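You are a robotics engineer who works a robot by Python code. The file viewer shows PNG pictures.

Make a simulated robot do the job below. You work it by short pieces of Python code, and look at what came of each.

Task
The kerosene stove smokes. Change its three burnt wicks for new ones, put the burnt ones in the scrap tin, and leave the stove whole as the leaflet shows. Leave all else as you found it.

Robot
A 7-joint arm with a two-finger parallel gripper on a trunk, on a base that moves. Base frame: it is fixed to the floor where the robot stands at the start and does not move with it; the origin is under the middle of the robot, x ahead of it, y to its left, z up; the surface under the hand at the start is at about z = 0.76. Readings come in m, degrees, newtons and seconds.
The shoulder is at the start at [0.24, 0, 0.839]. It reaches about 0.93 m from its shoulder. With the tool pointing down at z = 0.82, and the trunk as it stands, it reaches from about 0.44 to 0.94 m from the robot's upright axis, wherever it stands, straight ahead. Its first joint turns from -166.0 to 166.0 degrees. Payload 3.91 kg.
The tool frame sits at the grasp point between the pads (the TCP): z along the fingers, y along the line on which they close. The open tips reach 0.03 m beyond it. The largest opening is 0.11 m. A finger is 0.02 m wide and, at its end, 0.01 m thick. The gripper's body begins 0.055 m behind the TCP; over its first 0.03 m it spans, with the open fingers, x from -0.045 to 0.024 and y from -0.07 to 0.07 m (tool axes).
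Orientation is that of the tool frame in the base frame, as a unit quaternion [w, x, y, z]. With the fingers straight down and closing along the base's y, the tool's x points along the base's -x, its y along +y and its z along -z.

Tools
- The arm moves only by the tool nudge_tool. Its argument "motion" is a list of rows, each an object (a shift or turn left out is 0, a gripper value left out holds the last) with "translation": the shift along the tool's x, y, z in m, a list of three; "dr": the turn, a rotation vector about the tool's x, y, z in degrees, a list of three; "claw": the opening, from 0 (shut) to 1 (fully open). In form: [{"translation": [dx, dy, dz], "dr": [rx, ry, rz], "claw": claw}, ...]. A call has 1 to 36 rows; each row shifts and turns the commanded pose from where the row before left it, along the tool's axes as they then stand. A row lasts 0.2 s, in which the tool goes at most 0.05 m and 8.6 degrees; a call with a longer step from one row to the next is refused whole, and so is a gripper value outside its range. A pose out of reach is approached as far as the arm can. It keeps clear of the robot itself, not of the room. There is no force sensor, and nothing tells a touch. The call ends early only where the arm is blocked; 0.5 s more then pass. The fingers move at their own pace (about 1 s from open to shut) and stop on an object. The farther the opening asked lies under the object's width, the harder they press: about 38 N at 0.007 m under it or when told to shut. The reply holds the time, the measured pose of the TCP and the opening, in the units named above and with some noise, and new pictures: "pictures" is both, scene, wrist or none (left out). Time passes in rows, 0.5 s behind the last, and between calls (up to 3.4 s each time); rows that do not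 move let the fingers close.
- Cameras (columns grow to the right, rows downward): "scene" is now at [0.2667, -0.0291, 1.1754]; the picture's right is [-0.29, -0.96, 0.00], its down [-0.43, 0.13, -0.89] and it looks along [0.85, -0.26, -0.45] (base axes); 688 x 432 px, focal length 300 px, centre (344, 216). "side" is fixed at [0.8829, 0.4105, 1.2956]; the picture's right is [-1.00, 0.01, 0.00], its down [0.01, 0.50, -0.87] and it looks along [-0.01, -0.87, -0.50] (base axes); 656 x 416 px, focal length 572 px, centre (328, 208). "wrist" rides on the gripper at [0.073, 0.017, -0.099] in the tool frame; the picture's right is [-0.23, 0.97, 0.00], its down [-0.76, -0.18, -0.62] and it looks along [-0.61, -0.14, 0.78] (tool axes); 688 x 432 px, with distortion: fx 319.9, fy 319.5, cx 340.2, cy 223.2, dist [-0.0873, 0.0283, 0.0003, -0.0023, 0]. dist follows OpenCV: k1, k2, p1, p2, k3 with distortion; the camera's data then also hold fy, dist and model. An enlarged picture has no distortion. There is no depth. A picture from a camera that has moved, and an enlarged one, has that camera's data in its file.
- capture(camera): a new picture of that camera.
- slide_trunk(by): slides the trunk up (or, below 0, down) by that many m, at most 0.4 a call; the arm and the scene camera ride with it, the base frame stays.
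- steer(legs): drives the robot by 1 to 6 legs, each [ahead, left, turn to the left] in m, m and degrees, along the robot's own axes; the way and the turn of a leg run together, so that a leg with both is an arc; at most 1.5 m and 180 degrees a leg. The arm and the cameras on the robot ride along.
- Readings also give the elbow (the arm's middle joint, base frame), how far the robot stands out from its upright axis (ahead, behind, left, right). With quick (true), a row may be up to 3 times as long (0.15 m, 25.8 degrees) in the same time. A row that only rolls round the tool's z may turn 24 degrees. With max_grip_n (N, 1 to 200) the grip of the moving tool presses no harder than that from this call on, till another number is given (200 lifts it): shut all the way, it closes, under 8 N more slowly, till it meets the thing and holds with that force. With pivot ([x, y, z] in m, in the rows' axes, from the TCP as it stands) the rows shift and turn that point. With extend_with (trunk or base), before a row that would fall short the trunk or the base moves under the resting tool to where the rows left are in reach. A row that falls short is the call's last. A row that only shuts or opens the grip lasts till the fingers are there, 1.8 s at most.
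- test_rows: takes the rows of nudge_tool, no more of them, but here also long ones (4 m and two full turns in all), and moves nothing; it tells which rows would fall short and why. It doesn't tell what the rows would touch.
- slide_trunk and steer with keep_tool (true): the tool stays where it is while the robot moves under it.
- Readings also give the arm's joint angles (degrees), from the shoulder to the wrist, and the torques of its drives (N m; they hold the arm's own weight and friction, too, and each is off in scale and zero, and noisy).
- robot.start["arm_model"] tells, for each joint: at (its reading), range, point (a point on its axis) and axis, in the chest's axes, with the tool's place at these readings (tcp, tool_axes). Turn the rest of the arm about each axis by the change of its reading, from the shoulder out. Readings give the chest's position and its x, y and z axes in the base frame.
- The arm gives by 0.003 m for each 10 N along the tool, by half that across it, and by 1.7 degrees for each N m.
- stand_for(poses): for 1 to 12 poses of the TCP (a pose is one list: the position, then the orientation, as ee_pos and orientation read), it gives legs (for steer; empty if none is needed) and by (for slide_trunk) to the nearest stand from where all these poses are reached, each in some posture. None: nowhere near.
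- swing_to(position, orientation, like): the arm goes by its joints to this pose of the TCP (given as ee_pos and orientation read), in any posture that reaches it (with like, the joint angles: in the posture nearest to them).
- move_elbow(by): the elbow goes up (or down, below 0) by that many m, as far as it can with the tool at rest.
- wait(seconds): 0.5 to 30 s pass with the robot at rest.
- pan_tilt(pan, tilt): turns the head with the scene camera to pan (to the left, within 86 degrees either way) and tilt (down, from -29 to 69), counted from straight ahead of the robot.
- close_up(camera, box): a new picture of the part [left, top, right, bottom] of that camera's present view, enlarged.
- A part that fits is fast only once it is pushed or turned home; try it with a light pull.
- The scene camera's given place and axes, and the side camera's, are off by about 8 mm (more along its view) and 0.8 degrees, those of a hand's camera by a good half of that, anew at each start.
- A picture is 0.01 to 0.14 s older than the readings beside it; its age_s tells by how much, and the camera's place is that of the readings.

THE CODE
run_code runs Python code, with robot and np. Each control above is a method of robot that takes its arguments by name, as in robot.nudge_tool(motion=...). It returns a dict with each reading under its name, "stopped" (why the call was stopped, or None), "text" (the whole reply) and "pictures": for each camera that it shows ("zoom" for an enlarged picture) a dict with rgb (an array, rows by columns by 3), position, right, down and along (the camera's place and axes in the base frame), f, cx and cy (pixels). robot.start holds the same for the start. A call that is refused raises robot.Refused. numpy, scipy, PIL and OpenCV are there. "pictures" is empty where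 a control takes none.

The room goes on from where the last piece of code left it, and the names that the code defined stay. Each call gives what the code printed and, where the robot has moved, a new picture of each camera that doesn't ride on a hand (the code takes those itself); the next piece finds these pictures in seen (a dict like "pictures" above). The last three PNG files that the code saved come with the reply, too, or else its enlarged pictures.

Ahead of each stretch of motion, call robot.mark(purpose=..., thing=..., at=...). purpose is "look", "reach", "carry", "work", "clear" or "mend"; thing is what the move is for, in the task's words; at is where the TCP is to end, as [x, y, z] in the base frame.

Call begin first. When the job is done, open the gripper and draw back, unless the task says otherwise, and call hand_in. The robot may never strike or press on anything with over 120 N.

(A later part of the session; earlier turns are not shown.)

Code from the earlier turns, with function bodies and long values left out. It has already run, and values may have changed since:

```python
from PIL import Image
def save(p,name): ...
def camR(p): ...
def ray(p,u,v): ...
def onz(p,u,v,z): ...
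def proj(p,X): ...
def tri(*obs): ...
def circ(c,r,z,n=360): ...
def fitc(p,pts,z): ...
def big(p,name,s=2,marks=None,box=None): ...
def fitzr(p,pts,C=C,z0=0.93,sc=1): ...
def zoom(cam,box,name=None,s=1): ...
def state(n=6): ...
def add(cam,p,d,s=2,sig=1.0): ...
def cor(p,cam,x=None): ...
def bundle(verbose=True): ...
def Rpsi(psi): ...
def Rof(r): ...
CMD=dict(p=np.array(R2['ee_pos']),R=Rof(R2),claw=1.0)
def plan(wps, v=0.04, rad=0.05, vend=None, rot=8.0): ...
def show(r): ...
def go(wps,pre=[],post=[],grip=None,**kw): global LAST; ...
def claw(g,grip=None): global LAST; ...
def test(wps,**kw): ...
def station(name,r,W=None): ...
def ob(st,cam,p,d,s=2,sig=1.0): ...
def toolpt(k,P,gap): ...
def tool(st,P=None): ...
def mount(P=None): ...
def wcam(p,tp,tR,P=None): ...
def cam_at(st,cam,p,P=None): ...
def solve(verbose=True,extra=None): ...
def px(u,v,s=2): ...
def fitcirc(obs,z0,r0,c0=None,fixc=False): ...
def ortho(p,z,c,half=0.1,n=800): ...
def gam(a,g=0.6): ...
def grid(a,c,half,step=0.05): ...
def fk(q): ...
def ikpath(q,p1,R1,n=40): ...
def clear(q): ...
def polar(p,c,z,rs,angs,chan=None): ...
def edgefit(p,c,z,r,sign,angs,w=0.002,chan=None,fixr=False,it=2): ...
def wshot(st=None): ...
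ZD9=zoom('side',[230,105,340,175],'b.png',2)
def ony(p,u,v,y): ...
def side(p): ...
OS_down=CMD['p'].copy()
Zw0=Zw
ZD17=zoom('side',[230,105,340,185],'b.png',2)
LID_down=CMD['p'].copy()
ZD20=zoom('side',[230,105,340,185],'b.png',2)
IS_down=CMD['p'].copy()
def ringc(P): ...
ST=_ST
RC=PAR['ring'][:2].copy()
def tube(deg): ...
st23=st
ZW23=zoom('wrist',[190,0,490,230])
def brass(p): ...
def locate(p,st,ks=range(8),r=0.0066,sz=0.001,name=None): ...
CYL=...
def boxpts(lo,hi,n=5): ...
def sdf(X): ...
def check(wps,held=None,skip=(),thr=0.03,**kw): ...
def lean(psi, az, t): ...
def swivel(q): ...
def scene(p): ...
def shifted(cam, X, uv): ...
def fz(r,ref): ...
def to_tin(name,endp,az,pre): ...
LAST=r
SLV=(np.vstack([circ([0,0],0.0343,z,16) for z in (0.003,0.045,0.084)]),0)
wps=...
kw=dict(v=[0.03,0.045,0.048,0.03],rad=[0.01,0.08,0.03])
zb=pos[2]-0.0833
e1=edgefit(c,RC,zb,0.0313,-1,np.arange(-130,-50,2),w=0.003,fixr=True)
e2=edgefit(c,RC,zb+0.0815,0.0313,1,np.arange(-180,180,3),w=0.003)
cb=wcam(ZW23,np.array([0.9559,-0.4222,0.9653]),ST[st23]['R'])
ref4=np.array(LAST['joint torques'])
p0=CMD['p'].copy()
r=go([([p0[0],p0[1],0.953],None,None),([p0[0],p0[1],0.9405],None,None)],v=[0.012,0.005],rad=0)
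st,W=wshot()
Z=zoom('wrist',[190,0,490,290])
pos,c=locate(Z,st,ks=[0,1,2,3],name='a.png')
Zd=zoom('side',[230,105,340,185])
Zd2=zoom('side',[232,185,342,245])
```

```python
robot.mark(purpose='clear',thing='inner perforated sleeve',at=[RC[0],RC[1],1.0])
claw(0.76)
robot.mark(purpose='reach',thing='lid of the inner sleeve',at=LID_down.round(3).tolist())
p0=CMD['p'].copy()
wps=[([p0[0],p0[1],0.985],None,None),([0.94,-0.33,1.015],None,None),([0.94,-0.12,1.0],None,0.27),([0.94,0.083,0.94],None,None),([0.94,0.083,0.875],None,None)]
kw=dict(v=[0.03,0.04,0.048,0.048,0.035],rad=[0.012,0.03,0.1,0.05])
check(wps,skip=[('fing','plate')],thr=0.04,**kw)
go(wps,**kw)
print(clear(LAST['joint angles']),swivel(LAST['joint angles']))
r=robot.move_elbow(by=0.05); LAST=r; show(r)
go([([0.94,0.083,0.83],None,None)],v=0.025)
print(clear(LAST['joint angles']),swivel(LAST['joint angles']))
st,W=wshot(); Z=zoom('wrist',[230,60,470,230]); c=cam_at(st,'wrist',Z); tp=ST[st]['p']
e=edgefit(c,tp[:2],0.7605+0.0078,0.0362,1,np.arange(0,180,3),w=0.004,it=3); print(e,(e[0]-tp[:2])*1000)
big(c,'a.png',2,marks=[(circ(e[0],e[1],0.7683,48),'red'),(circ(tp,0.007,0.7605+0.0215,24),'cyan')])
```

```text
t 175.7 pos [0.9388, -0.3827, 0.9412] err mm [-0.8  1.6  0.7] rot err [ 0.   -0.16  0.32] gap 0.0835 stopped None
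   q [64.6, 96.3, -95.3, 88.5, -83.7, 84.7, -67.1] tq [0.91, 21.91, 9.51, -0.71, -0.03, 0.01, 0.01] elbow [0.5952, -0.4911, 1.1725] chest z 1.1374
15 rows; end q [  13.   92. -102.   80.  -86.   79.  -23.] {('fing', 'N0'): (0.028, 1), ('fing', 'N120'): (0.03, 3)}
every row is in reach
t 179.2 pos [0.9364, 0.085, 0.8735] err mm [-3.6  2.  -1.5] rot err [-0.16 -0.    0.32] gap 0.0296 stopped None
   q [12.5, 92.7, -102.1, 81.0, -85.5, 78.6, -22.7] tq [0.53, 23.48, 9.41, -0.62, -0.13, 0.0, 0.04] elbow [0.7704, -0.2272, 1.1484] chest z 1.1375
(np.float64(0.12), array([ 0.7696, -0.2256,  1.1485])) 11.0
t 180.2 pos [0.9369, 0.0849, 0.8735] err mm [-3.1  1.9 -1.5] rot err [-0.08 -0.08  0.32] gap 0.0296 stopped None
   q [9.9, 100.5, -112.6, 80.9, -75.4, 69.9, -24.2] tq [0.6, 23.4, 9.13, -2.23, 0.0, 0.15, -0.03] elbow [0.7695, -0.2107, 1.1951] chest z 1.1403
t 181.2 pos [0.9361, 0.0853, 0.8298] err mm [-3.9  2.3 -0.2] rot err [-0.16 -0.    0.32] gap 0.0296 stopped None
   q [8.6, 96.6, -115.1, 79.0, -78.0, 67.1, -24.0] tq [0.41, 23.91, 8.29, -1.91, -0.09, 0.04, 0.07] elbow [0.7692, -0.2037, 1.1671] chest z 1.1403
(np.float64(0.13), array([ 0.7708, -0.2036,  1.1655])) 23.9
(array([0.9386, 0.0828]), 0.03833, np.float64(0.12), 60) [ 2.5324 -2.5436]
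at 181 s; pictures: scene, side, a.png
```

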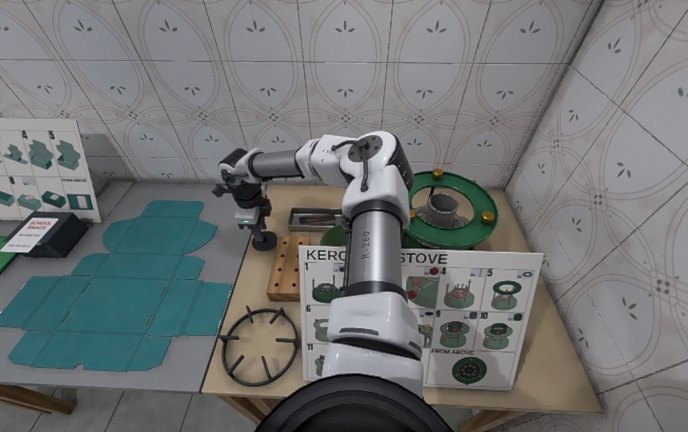

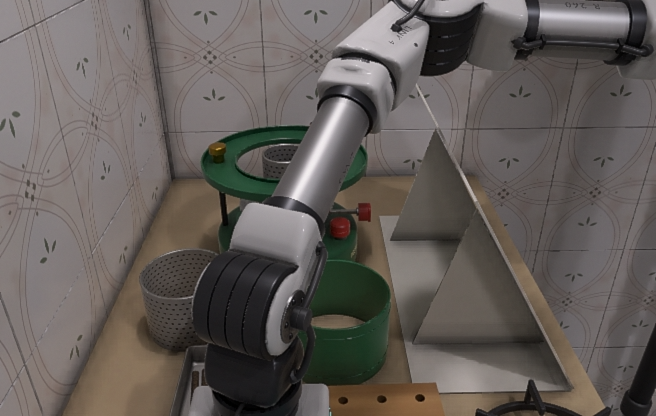

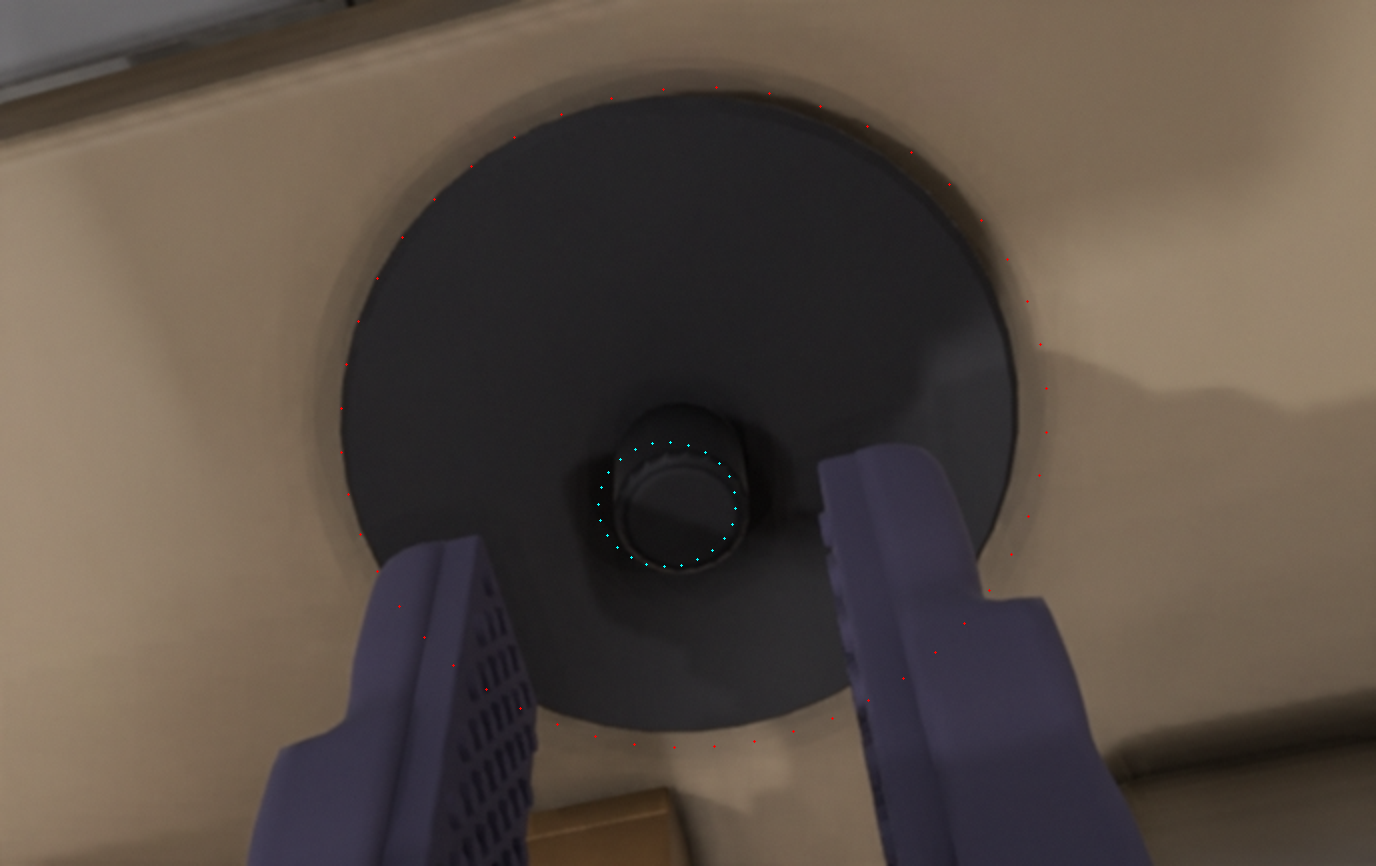

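```python
kt=onz(c,*px(681,518),0.7605+0.0225); d=kt[:2]-tp[:2]; print(d)
go([([CMD['p'][0]+d[0],CMD['p'][1]+d[1],LID_down[2]+0.0003],None,0.2)],v=0.015)
claw(0.0,grip=20)
robot.mark(purpose='carry',thing='lid, onto the inner sleeve',at=[RC[0],RC[1],0.976])
p0=CMD['p'].copy()
LIDP=(np.vstack([circ([0,0],0.0365,z,16) for z in (0.033,0.041)]),0)
wps=[(p0+[0,0,0.07],None,None),([0.94,-0.02,0.97],None,None),([0.94,-0.22,1.03],None,None),([RC[0]+0.0004,RC[1]-0.0015,1.03],None,None),([RC[0]+0.0004,RC[1]-0.0015,0.992],None,None)]
kw=dict(v=[0.035,0.045,0.048,0.045,0.02],rad=[0.03,0.08,0.08,0.025])
CYL.pop('lid')
check(wps,held=LIDP,skip=[('held','table')],**kw)
go(wps,**kw)
st,W=wshot()
Z=zoom('wrist',[190,0,490,290]); pos,c=locate(Z,st,ks=[0,1,2,3],name='a.png')
Zd=zoom('side',[245,115,325,175],'b.png',2)
Zs=zoom('scene',[415,175,475,225],'c.png',2)
```

```text
[ 0.0012 -0.0012]
t 182.6 pos [0.9386, 0.0817, 0.8001] err mm [-2.6 -0.1 -1.5] rot err [-0.16 -0.    0.24] gap 0.0267 stopped None
   q [8.0, 94.0, -116.6, 77.2, -79.5, 65.4, -24.6] tq [0.26, 23.21, 8.44, -2.1, -0.03, 0.05, -0.03] elbow [0.7743, -0.2032, 1.1547] chest z 1.1403
t 183.5 pos [0.9385, 0.0817, 0.8001] err mm [-2.7 -0.1 -1.5] rot err [-0.16 -0.    0.24] gap 0.0132 stopped None
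   q [8.0, 94.1, -116.6, 77.2, -79.5, 65.4, -24.6] tq [0.23, 23.89, 8.47, -1.98, 0.17, 0.14, -0.02] elbow [0.7743, -0.2032, 1.1547] chest z 1.1403
16 rows; end q [  64.  110. -102.   87.  -69.   79.  -70.] {('fing', 'plate'): (0.025, 15), ('held', 'plate'): (0.014, 15), ('held', 'block'): (0.014, 0)}
every row is in reach
t 187.1 pos [0.938, -0.3828, 0.9924] err mm [-1.5  1.5  0.4] rot err [-0.08 -0.08  0.49] gap 0.0131 stopped None
   q [64.5, 104.5, -96.7, 88.1, -75.3, 84.0, -68.6] tq [0.84, 21.51, 9.84, -2.28, 0.07, 0.03, 0.03] elbow [0.5935, -0.4826, 1.2224] chest z 1.1398
true tool [ 0.9377 -0.3822  0.9935] vs reading mm [-0.3  0.6  1.1] vs CMD mm [-1.8  2.1  1.5]
at 187 s; pictures: scene, side, a.png, b.png, c.png
```

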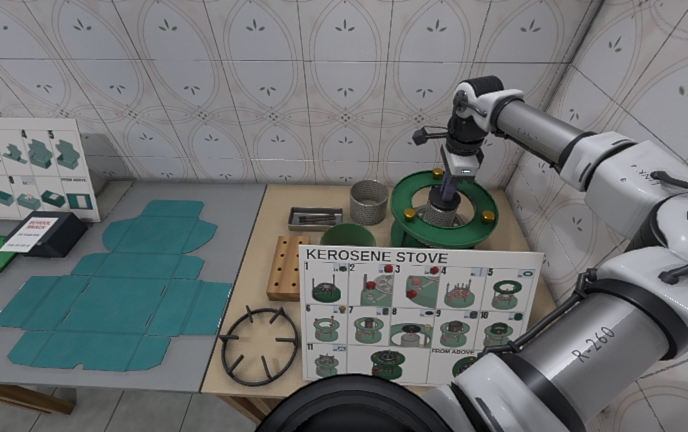

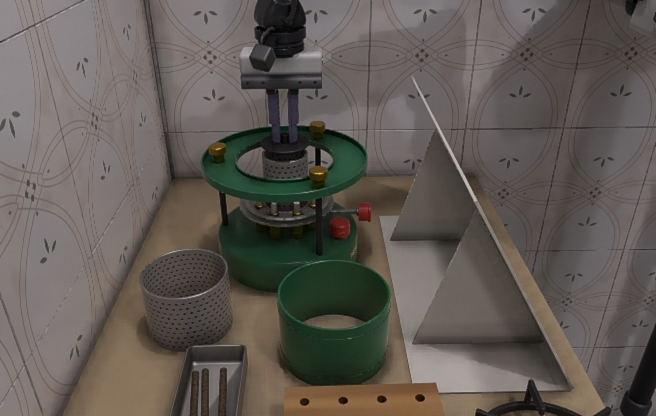

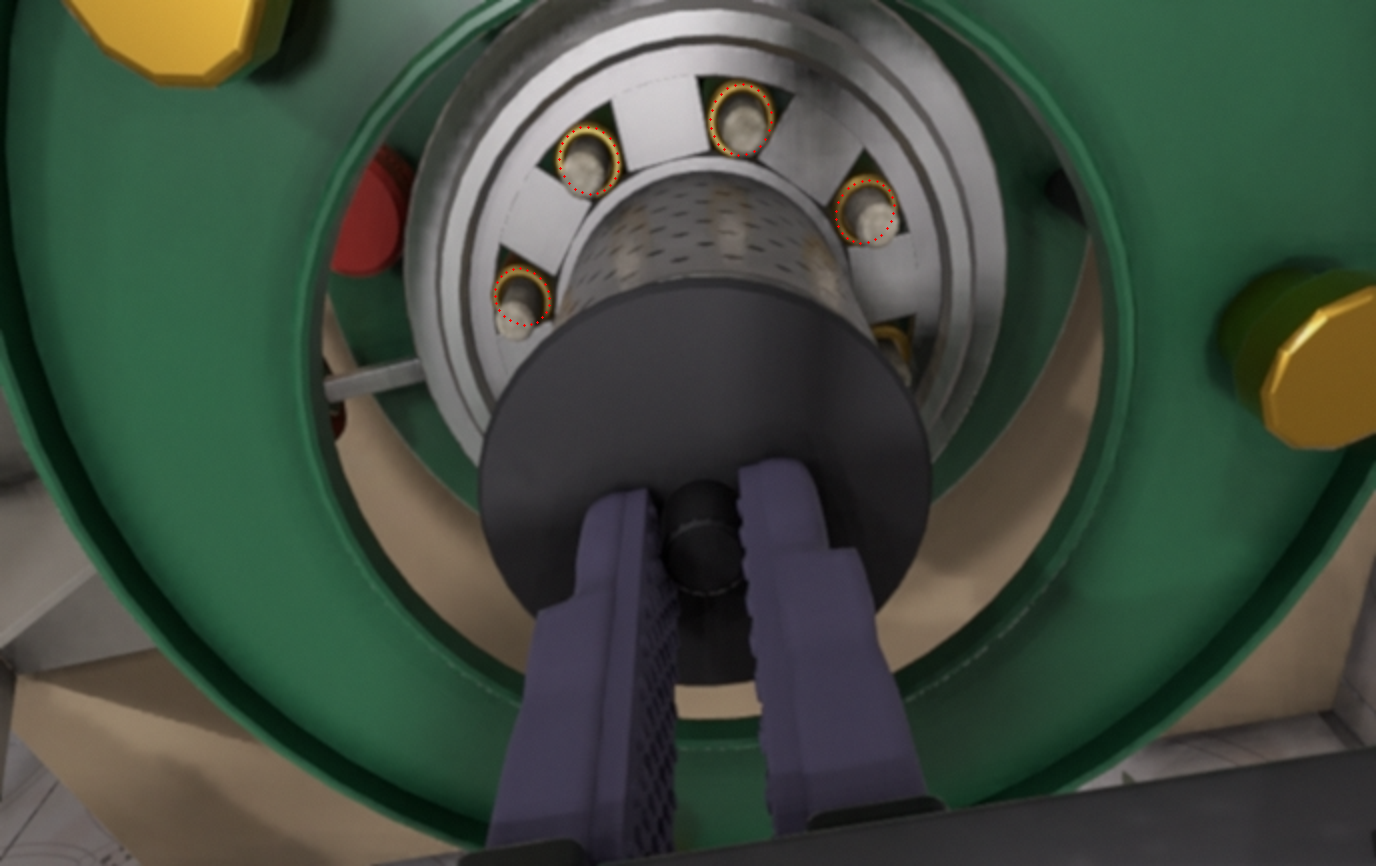

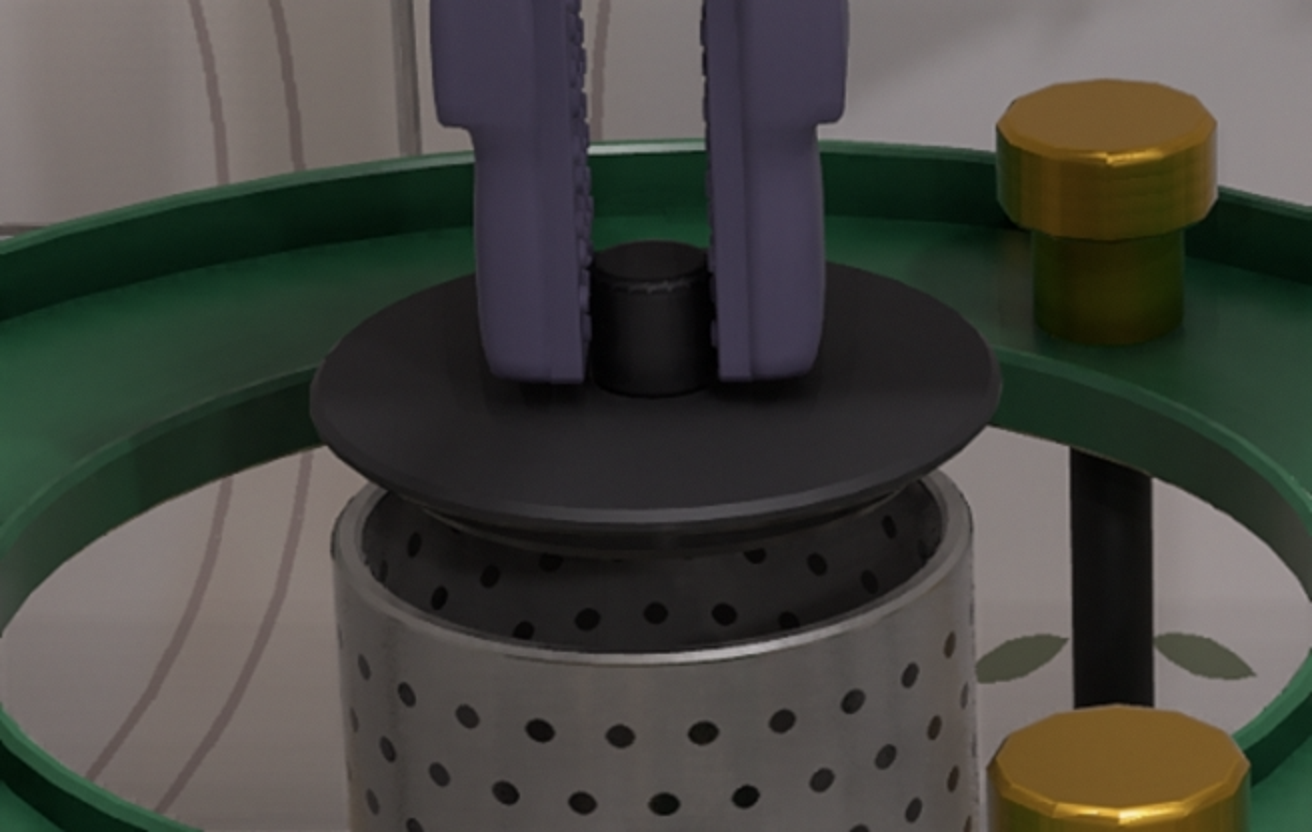

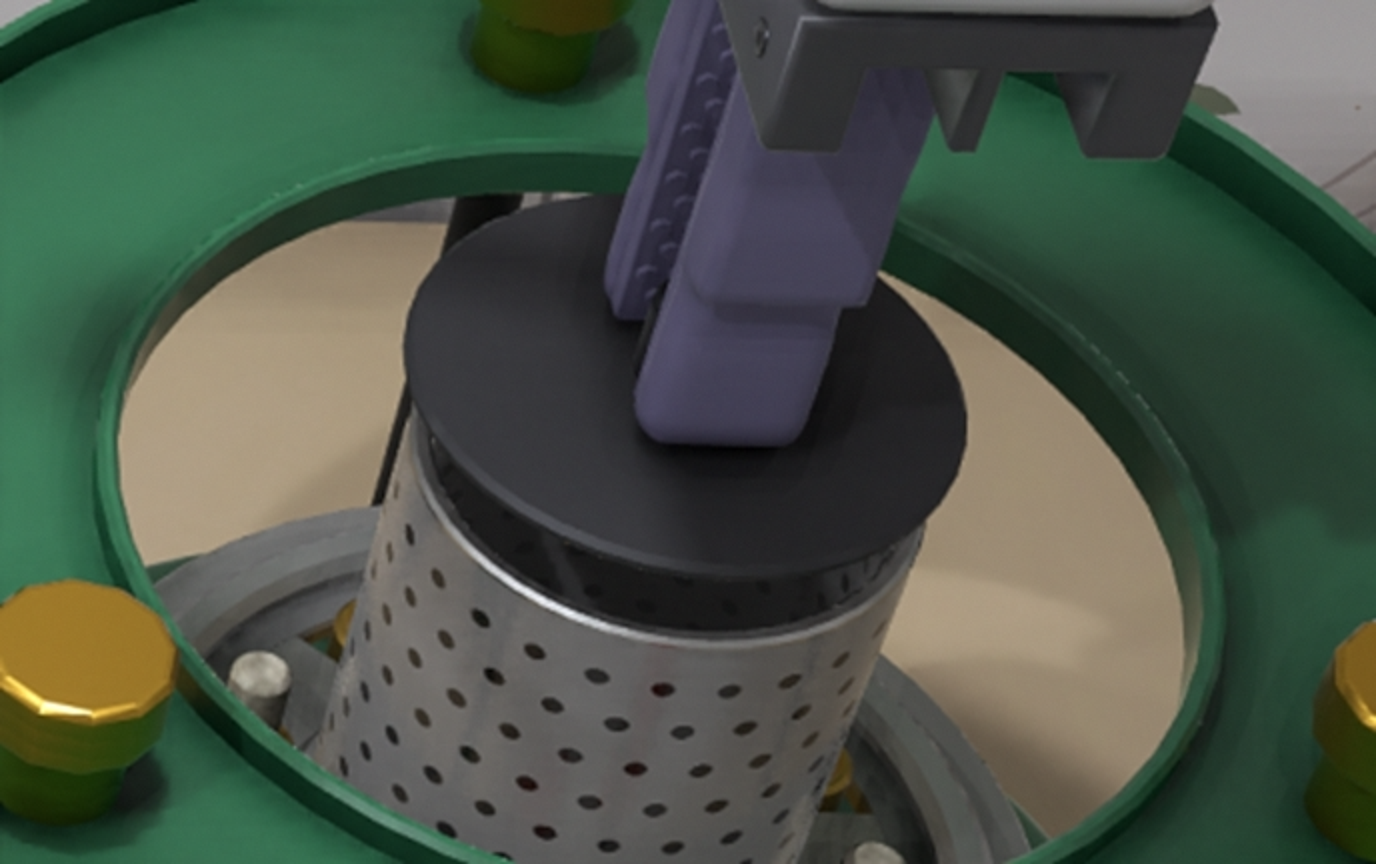

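```python
cs,d0=shifted(scene(Zs),[*tube(67.5),0.8773],px(260,675))
print('lid',fitcirc([(c,[(478,500),(705,279),(933,485),(715,687),(540,345),(870,340)],2),(side(Zd),[(310,400),(1001,385),(650,530)],2),(cs,[(404,345),(967,420),(720,577),(560,200)],2)],0.959,0.0365))
print('sleeve',fitcirc([(side(Zd),[(332,545),(973,530),(640,664),(430,625),(880,612)],2),(cs,[(700,646),(520,592),(850,618),(420,470)],2)],0.9402,0.0343))
```

```text
lid (array([ 0.9577,  0.037 ,  0.9377, -0.3813]), np.float64(1.6))
sleeve (array([ 0.9408,  0.0345,  0.9388, -0.3832]), np.float64(2.6))
at 187 s; pictures: none, as the robot has not moved
```

```python
ref4=np.array(LAST['joint torques']); p0=CMD['p']+[0.0011,-0.0017,0]
r=go([(p0+[0,0,-0.006],None,None),(p0+[0,0,-0.0175],None,None)],v=[0.005,0.004],rad=0); print('force',fz(r,ref4))
st,W=wshot()
Z=zoom('wrist',[190,0,490,290]); pos,c=locate(Z,st,ks=[0,1,2,3])
Zd=zoom('side',[230,105,340,185]); 
Image.fromarray(np.hstack([ZD17['rgb'],Zd['rgb']])).save('b.png')
```

```text
t 188.5 pos [0.9399, -0.3846, 0.9771] err mm [-0.7  1.4  2.6] rot err [ 0.   -0.16  0.49] gap 0.0131 stopped None
   q [64.3, 103.3, -97.8, 87.8, -76.4, 82.9, -68.8] tq [1.67, 19.43, 8.13, -1.66, -0.18, 0.2, -0.03] elbow [0.5938, -0.4856, 1.2149] chest z 1.14
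force -4.9
true tool [ 0.9393 -0.3842  0.9782] vs reading mm [-0.6  0.4  1.1] vs CMD mm [-1.3  1.8  3.7]
at 189 s; pictures: scene, side, b.png
```

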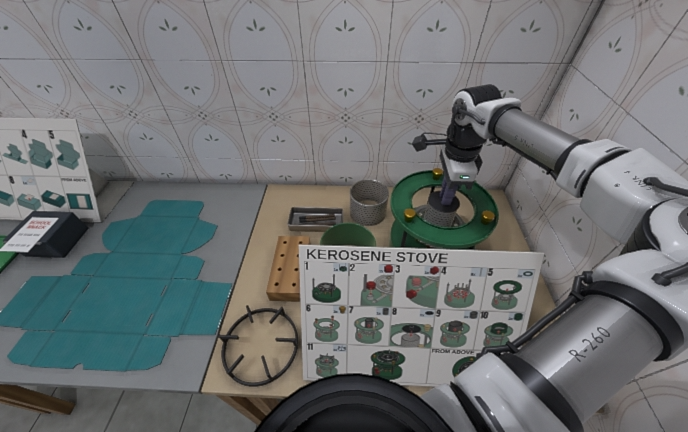

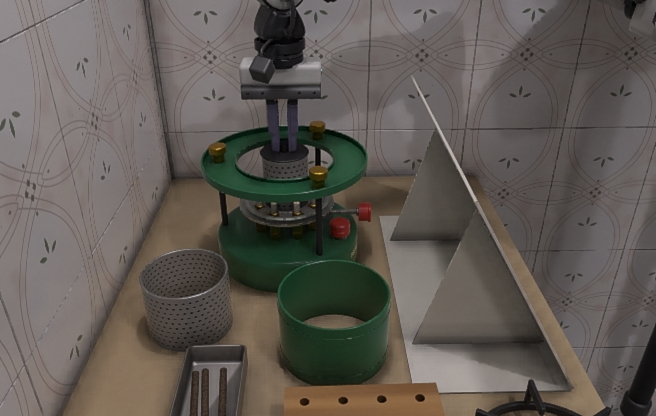

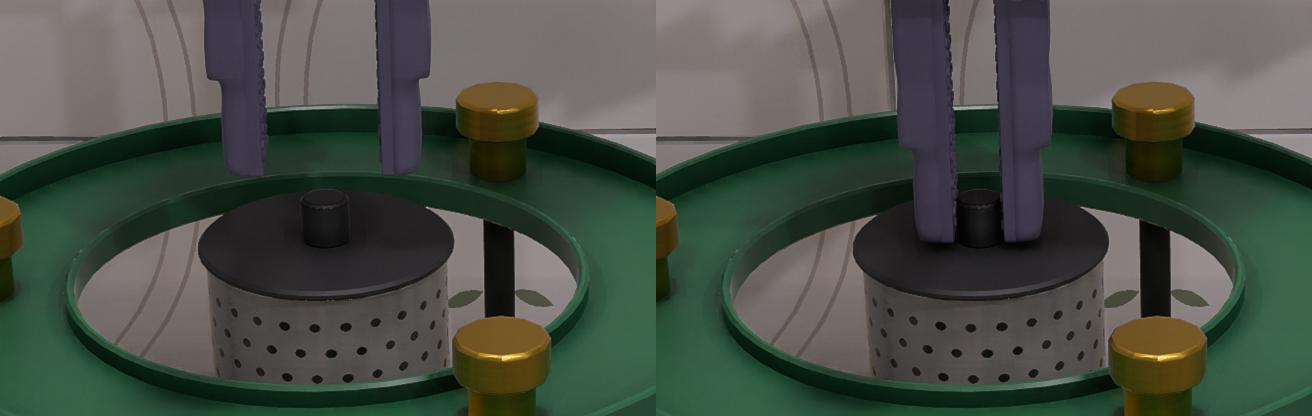

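```python
robot.mark(purpose='clear',thing='lid of the inner sleeve',at=[RC[0],RC[1],1.01])
go([(CMD['p']+[0,0,0.002],None,None)])
claw(0.25)
robot.mark(purpose='reach',thing='outer perforated sleeve',at=OS_down.round(3).tolist())
p0=CMD['p'].copy()
wps=[([p0[0],p0[1],1.02],None,None),([OS_down[0],OS_down[1],1.01],None,0.70),([OS_down[0],OS_down[1],0.895],None,None)]
kw=dict(v=[0.03,0.045,0.04],rad=[0.02,0.03])
check(wps,thr=0.04,**kw)
go(wps,**kw)
print(clear(LAST['joint angles']),swivel(LAST['joint angles']))
st,W=wshot(); Z=zoom('wrist',[170,20,520,270]); c=cam_at(st,'wrist',Z); tp=ST[st]['p']
e=edgefit(c,tp[:2],0.7605+0.0871,0.054,1,np.r_[20:160:3,-140:-40:3],w=0.003,it=3); print(e,(e[0]-tp[:2])*1000)
big(c,'a.png',2,marks=[(circ(e[0],e[1],0.8476,72),'red')])
```

```text
t 188.9 pos [0.9399, -0.3846, 0.9771] err mm [-0.7  1.4  0.6] rot err [ 0.   -0.16  0.49] gap 0.0131 stopped None
   q [64.3, 103.3, -97.7, 87.9, -76.4, 82.9, -68.7] tq [0.6, 21.94, 9.67, -2.05, 0.11, 0.19, 0.02] elbow [0.5922, -0.4844, 1.2191] chest z 1.1398
t 189.7 pos [0.94, -0.3845, 0.9771] err mm [-0.6  1.5  0.6] rot err [ 0.   -0.16  0.49] gap 0.0276 stopped None
   q [64.3, 103.3, -97.7, 87.9, -76.4, 82.9, -68.7] tq [0.23, 21.35, 9.11, -2.26, 0.09, 0.14, 0.01] elbow [0.5922, -0.4844, 1.2191] chest z 1.1398
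10 rows; end q [  32.   94. -104.   60.  -80.   80.  -63.] {('fing', 'plate'): (0.025, 0), ('fing', 'N0'): (0.037, 2), ('fing', 'osleeve'): (0.017, 9), ('body', 'plate'): (0.038, 9)}
every row is in reach
t 192.1 pos [1.0678, -0.2119, 0.8944] err mm [-0.2  1.1 -0.6] rot err [0.   0.   0.32] gap 0.0767 stopped None
   q [31.6, 93.8, -103.4, 60.4, -80.1, 80.2, -63.1] tq [0.04, 26.02, 7.91, -1.03, -0.06, 0.01, 0.02] elbow [0.7363, -0.345, 1.1568] chest z 1.1398
(np.float64(0.125), array([ 0.7355, -0.3408,  1.1547])) 13.5
(array([ 1.0682, -0.2113]), 0.05322, np.float64(0.1), 81) [0.4033 0.6365]
at 192 s; pictures: scene, side, a.png
```

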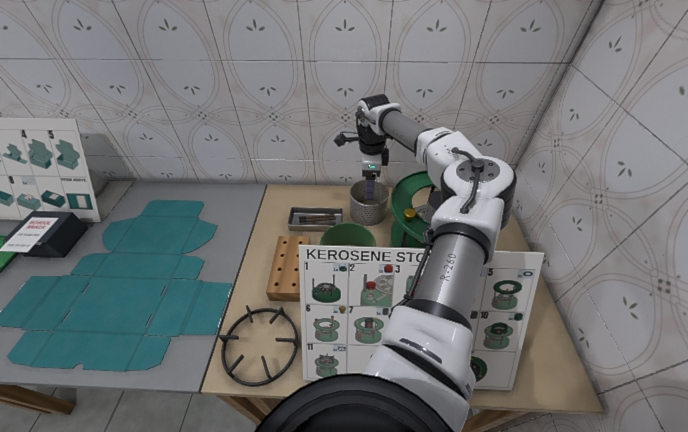

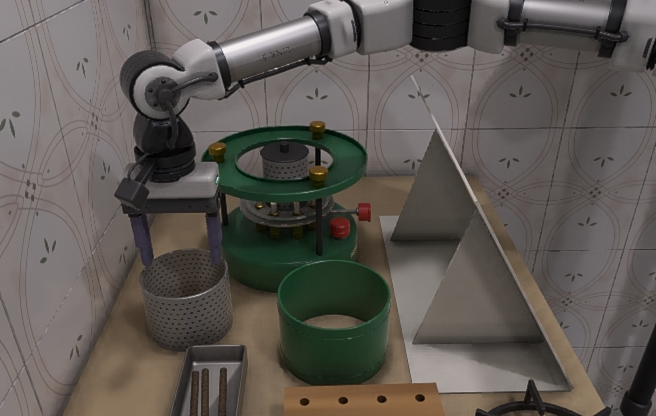

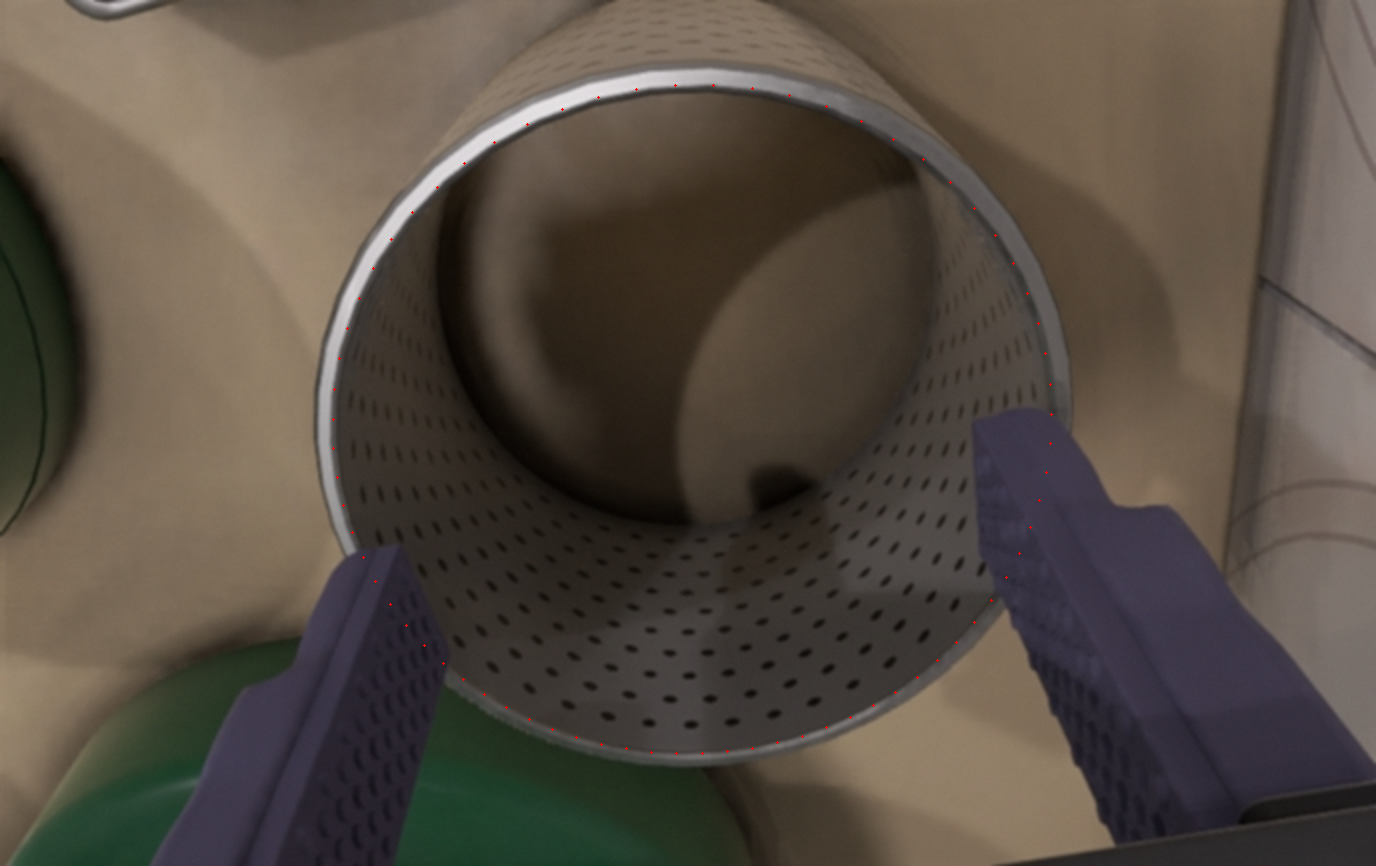

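```python
go([([CMD['p'][0]+0.0003,CMD['p'][1]+0.0003,0.857],None,None)],v=0.018)
claw(0.85,grip=200)
robot.mark(purpose='carry',thing='outer perforated sleeve, onto its seat in the stove',at=[RC[0],RC[1],0.956])
p0=CMD['p'].copy()
SLV=(np.vstack([circ([0,0],0.057,z,24) for z in (0.009,0.05,0.096)]),0)
wps=[([p0[0],p0[1],1.085],None,None),([RC[0]+0.0016,RC[1]-0.0018,1.085],None,None),([RC[0]+0.0016,RC[1]-0.0018,0.982],None,None)]
kw=dict(v=[0.04,0.045,0.03],rad=[0.025,0.02])
CYL.pop('osleeve'); CYL['inner']=(RC[0],RC[1],0.0365,0.86,0.944); CYL['knob']=(RC[0],RC[1],0.007,0.94,0.957)
check(wps,held=SLV,skip=[('held','table'),('held','plate'),('fing','plate')],**kw)
go(wps,**kw)
st,W=wshot()
Z=zoom('wrist',[150,0,530,300]); big(Z,'a.png',2)
Zd=zoom('side',[230,105,340,228],'b.png',2)
```

```text
t 193.3 pos [1.0679, -0.21, 0.857] err mm [-0.4  2.7  0. ] rot err [-0.08 -0.24  0.32] gap 0.0767 stopped None
   q [30.8, 90.6, -105.0, 58.9, -81.7, 77.4, -63.4] tq [1.01, 26.16, 7.56, -1.4, -0.1, 0.01, 0.05] elbow [0.7402, -0.3377, 1.1367] chest z 1.1398
t 198.4 pos [1.0679, -0.21, 0.857] err mm [-0.4  2.7  0. ] rot err [-0.08 -0.24  0.32] gap 0.0884 stopped None
   q [30.8, 90.6, -105.0, 58.9, -81.7, 77.4, -63.4] tq [0.4, 25.93, 7.58, -1.3, 0.08, 0.04, 0.01] elbow [0.7402, -0.3377, 1.1367] chest z 1.1398
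15 rows; end q [ 65. 103. -97.  87. -77.  84. -68.] {('fing', 'N0'): (0.022, 14), ('fing', 'inner'): (0.008, 14), ('fing', 'knob'): (-0.005, 14), ('held', 'N0'): (0.027, 14), ('held', 'N240'): (0.028, 14), ('held', 'inner'): (0.018, 12), ('held', 'tin'): (0.023, 0)}
every row is in reach
t 202.4 pos [0.9402, -0.3839, 0.9818] err mm [-0.5  0.7 -0.2] rot err [-0.08 -0.24  0.32] gap 0.0884 stopped None
   q [64.2, 103.8, -97.1, 87.8, -76.0, 83.5, -68.6] tq [0.32, 21.92, 9.92, -2.62, 0.11, 0.14, -0.07] elbow [0.5929, -0.4812, 1.2191] chest z 1.1372
at 202 s; pictures: scene, side, a.png, b.png
```

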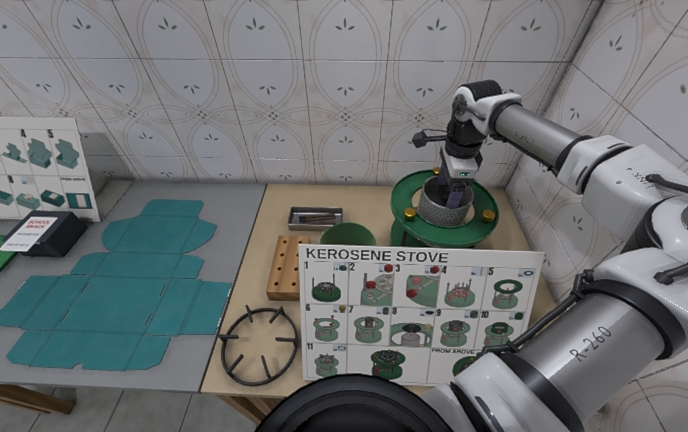

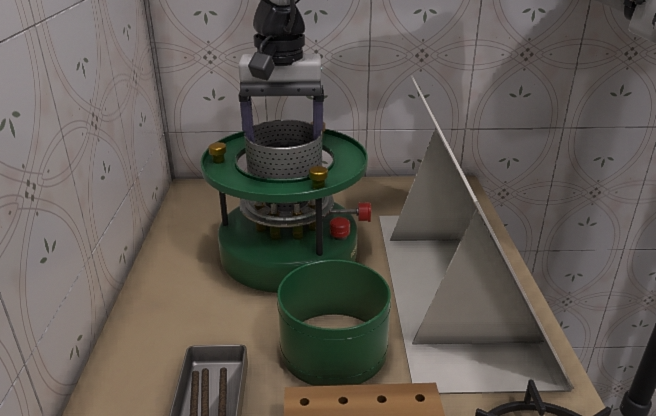

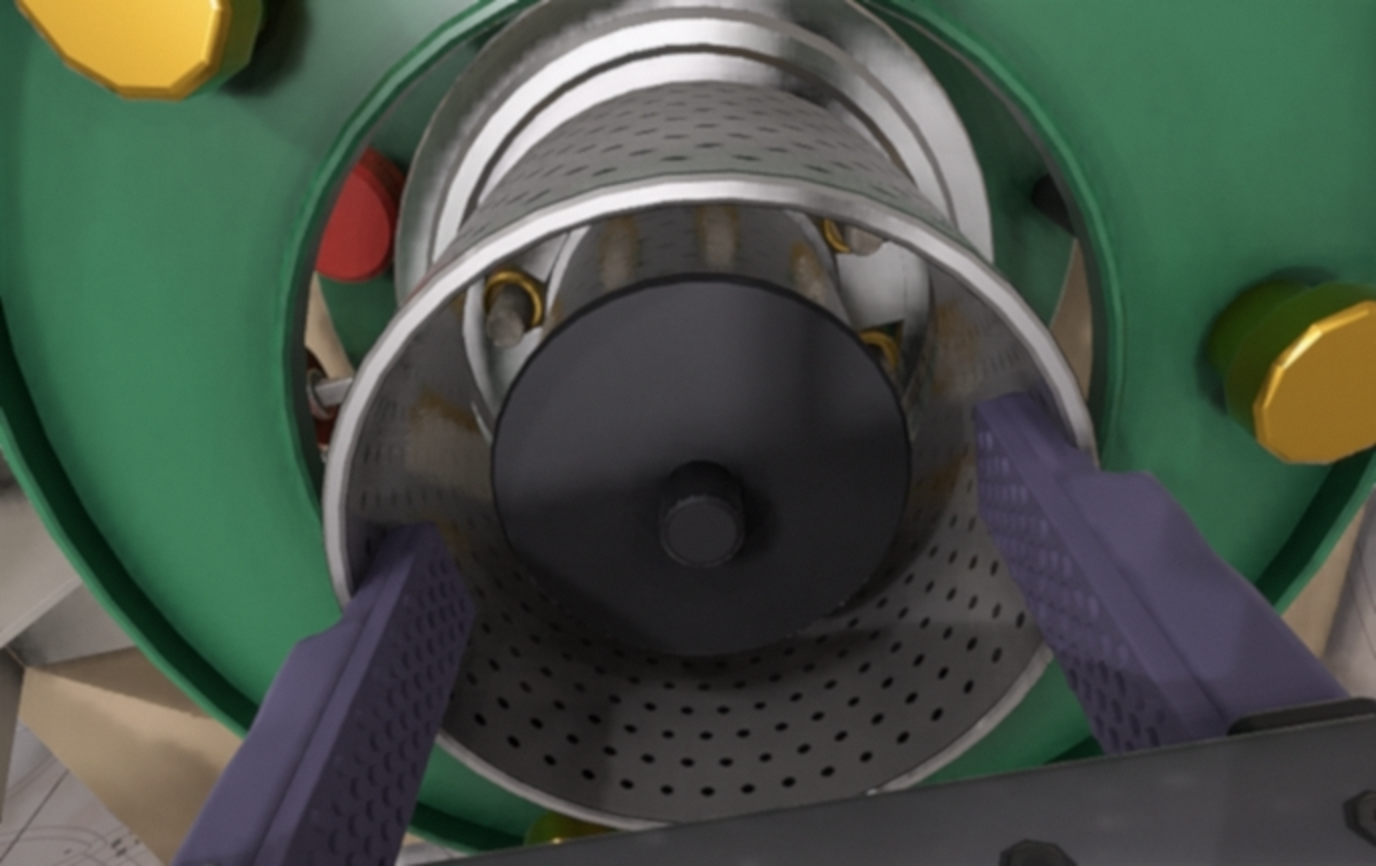

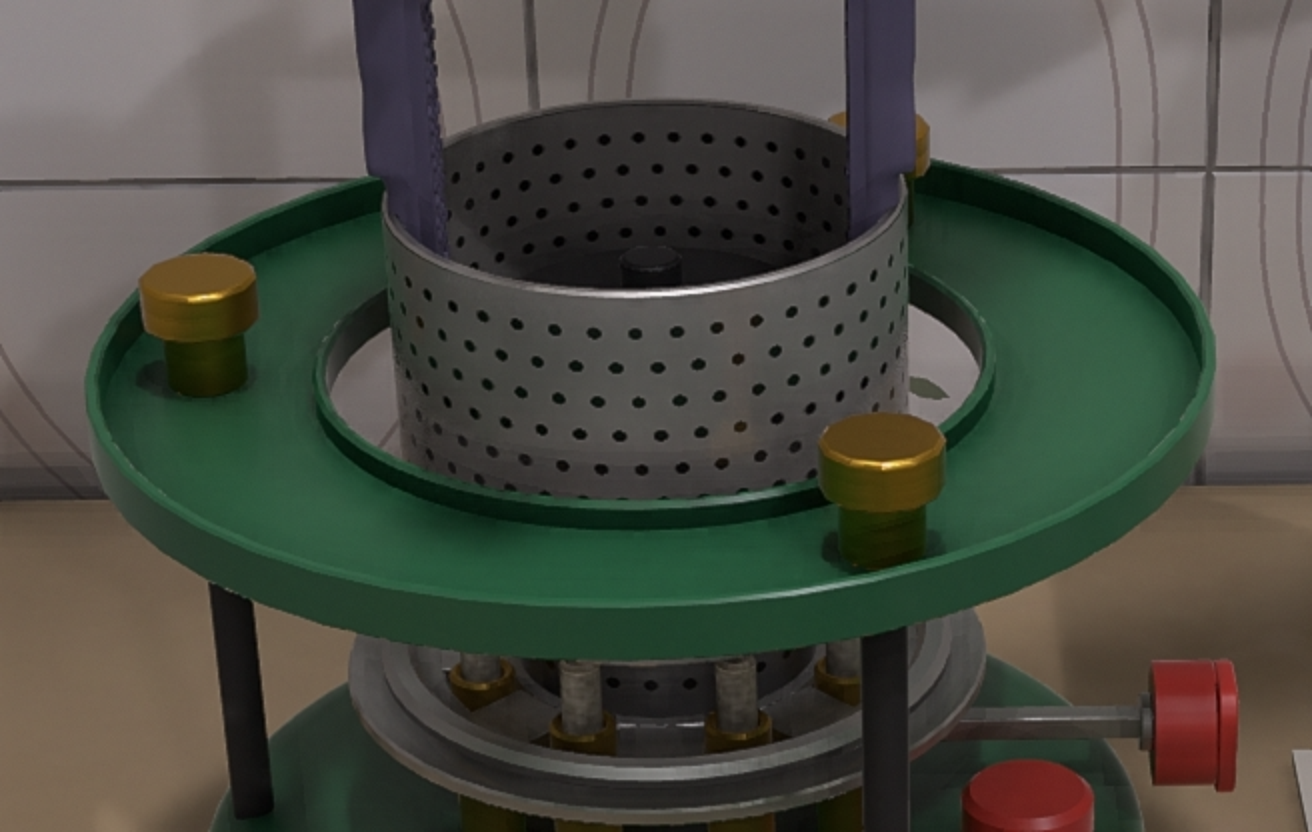

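```python
pos,c=locate(Z,st,ks=[0,3,7])
e=edgefit(c,RC,0.9435,0.0362,1,np.arange(20,160,3),w=0.002); print('lid',e,(e[0]-RC)*1000)
zt=pos[2]-0.009
e=edgefit(c,RC,zt,0.0566,-1,np.r_[20:160:3],w=0.002); print('top',e,(e[0]-RC)*1000)
print('foot radius near',np.linalg.norm(onz(c,*px(700,80),zt-0.0871)[:2]-RC))
go([(CMD['p']+[0,0,-0.0155],None,None)],v=0.01)
st,W=wshot()
Z=zoom('wrist',[150,0,530,300]); pos,c=locate(Z,st,ks=[0,3,7])
big(c,'a.png',2,marks=[(circ(RC,0.057,pos[2]-0.096,120),'red'),(circ(RC,0.057,pos[2]-0.009,120),'cyan')])
Zd=zoom('side',[232,185,342,245],'b.png',2)
```

```text
true tool [ 0.9396 -0.3828  0.9829] vs reading mm [-0.6  1.1  1.1] vs CMD mm [-1.1  1.8  0.9]
lid (array([ 0.9391, -0.3826]), 0.03658, np.float64(0.06), 47) [-0.003   0.1965]
top (array([ 0.9398, -0.3836]), 0.05604, np.float64(0.08), 47) [ 0.7267 -0.7434]
foot radius near 0.055396265796536004
t 203.4 pos [0.9427, -0.3831, 0.9673] err mm [2.  1.5 0.8] rot err [-0.08 -0.24  0.32] gap 0.0884 stopped None
   q [63.9, 102.7, -98.1, 87.8, -77.0, 82.4, -68.5] tq [0.4, 21.74, 10.17, -2.16, -0.03, 0.14, 0.0] elbow [0.5974, -0.4832, 1.2129] chest z 1.1372
true tool [ 0.9411 -0.383   0.968 ] vs reading mm [-1.6  0.1  0.7] vs CMD mm [0.4 1.6 1.5]
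at 203 s; pictures: scene, side, a.png, b.png
```

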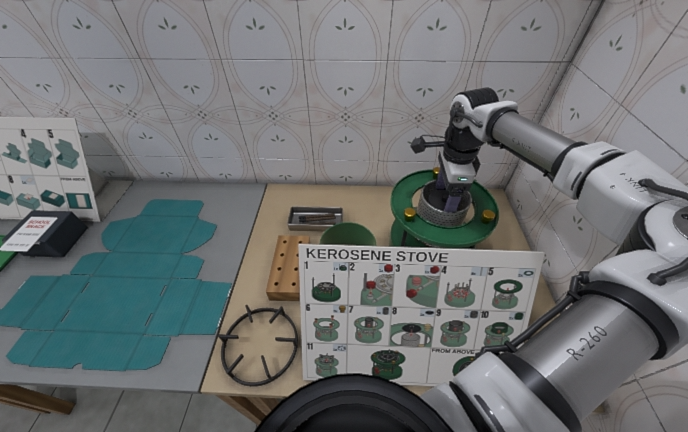

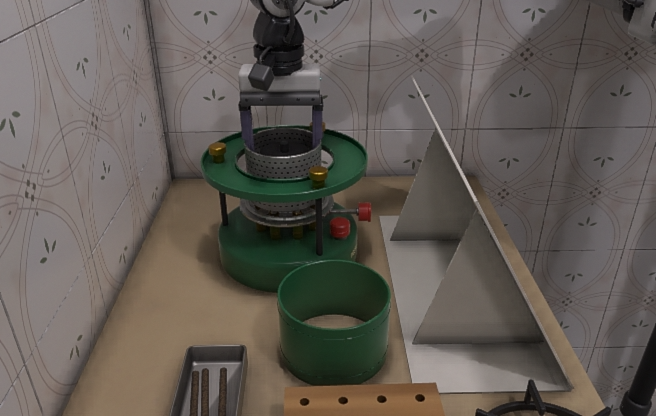

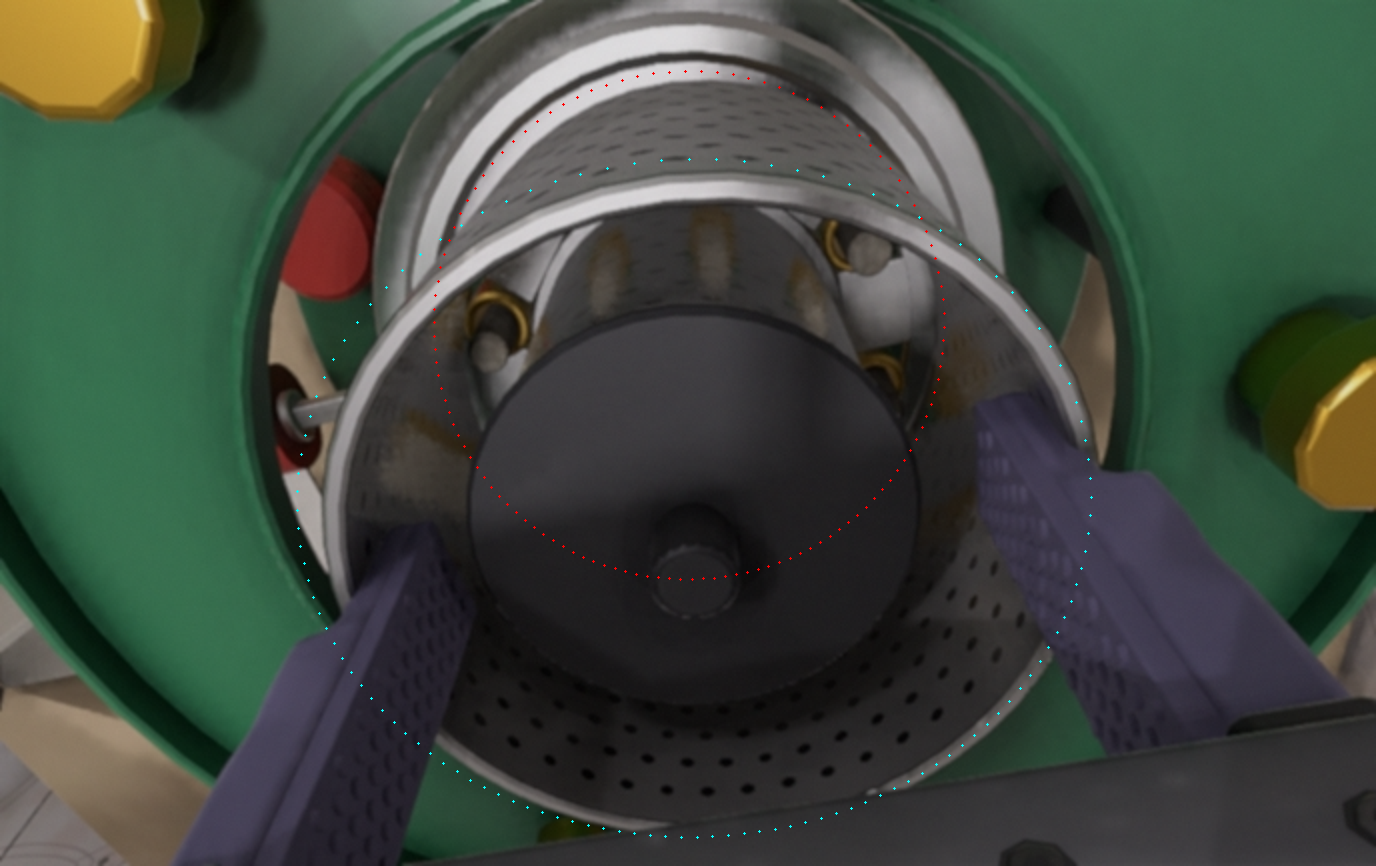

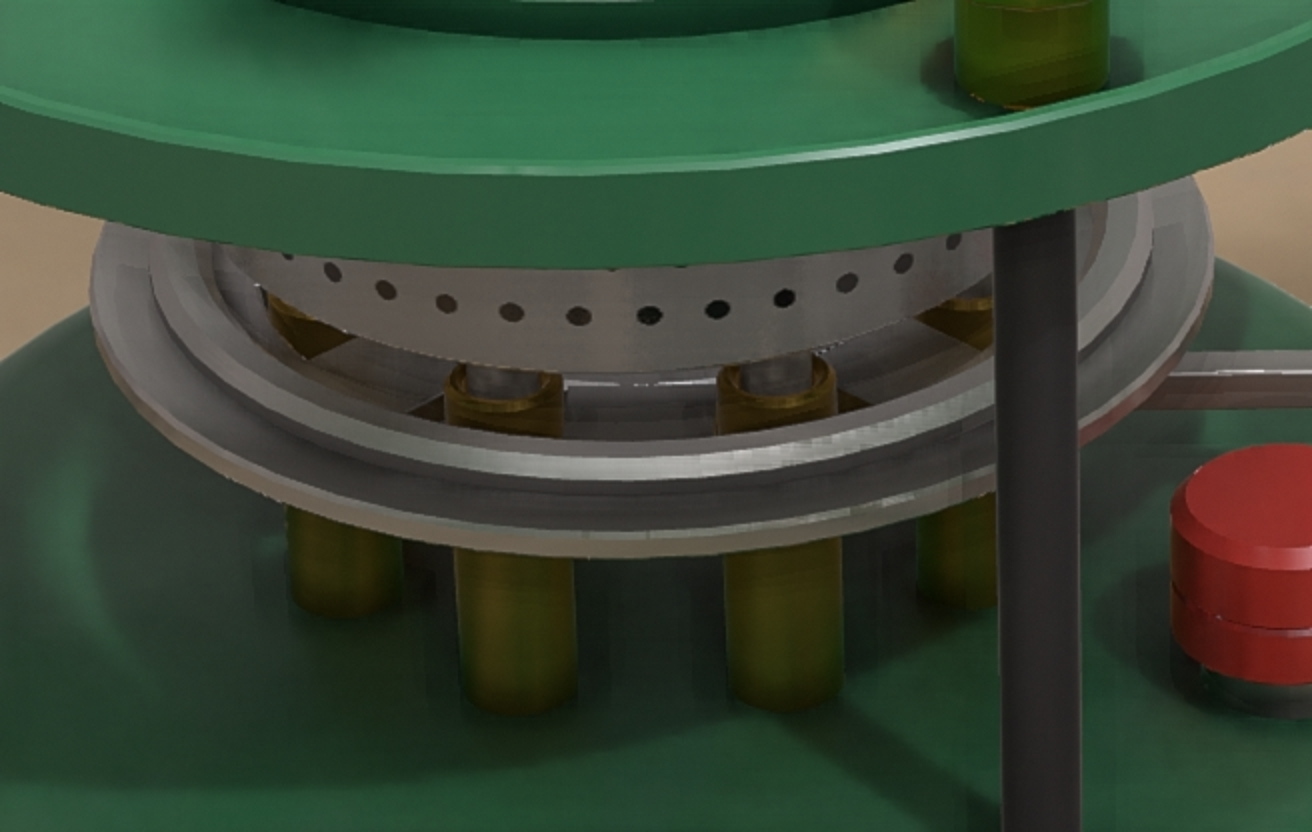

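```python
cd=side(Zd)
print('tray',fitcirc([(cd,[(90,285),(1213,255),(640,548),(300,500),(950,490)],2)],0.857,0.0743,fixc=True))
print('foot',fitcirc([(cd,[(640,372),(350,333),(850,338),(270,298),(990,272),(480,362)],2),(c,[(700,80),(560,127),(860,140),(500,182),(905,188)],2)],0.872,0.057))
```

```text
tray (array([ 0.8576,  0.0738,  0.9386, -0.3824]), np.float64(2.8))
foot (array([ 0.8707,  0.0567,  0.9412, -0.385 ]), np.float64(2.2))
at 203 s; pictures: none, as the robot has not moved
```

```python
import inspect
print(CMD)
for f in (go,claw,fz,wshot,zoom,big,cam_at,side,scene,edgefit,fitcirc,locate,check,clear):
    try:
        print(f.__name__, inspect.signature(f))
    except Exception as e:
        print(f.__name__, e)
st,W=wshot()
print({k:v for k,v in st.items() if k not in('pictures','text')})
Zs=zoom('side',[230,105,340,175],'zs_now')
big(W,'w_now',2)
```

```text
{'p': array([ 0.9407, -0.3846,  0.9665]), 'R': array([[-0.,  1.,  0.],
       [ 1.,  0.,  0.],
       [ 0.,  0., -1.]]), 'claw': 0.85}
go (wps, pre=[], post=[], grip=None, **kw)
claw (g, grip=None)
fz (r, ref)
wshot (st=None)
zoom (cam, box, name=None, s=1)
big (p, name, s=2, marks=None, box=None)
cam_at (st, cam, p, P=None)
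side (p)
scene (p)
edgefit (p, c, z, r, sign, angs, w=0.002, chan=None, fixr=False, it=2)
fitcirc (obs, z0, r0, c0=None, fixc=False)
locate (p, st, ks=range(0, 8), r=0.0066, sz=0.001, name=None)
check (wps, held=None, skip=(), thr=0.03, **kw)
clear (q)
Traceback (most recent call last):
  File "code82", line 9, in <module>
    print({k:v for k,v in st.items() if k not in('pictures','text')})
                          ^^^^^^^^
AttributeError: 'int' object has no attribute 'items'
at 203 s; pictures: none, as the robot has not moved
```

```python
Zs=zoom('side',[230,105,340,175],'zs_now')
big(W,'w_now',2)
big(ZD9,'zd9',1)
print(Zs['rgb'].shape)
```

```text
Traceback (most recent call last):
  File "code84", line 1, in <module>
    Zs=zoom('side',[230,105,340,175],'zs_now')
  File "code9", line 4, in zoom
    if name: big(p,name,s)
             ~~~^^^^^^^^^^
  File "code5", line 19, in big
    im.save(name)
    ~~~~~~~^^^^^^
ValueError: unknown file extension:
at 203 s; pictures: 395_zoom.png
```

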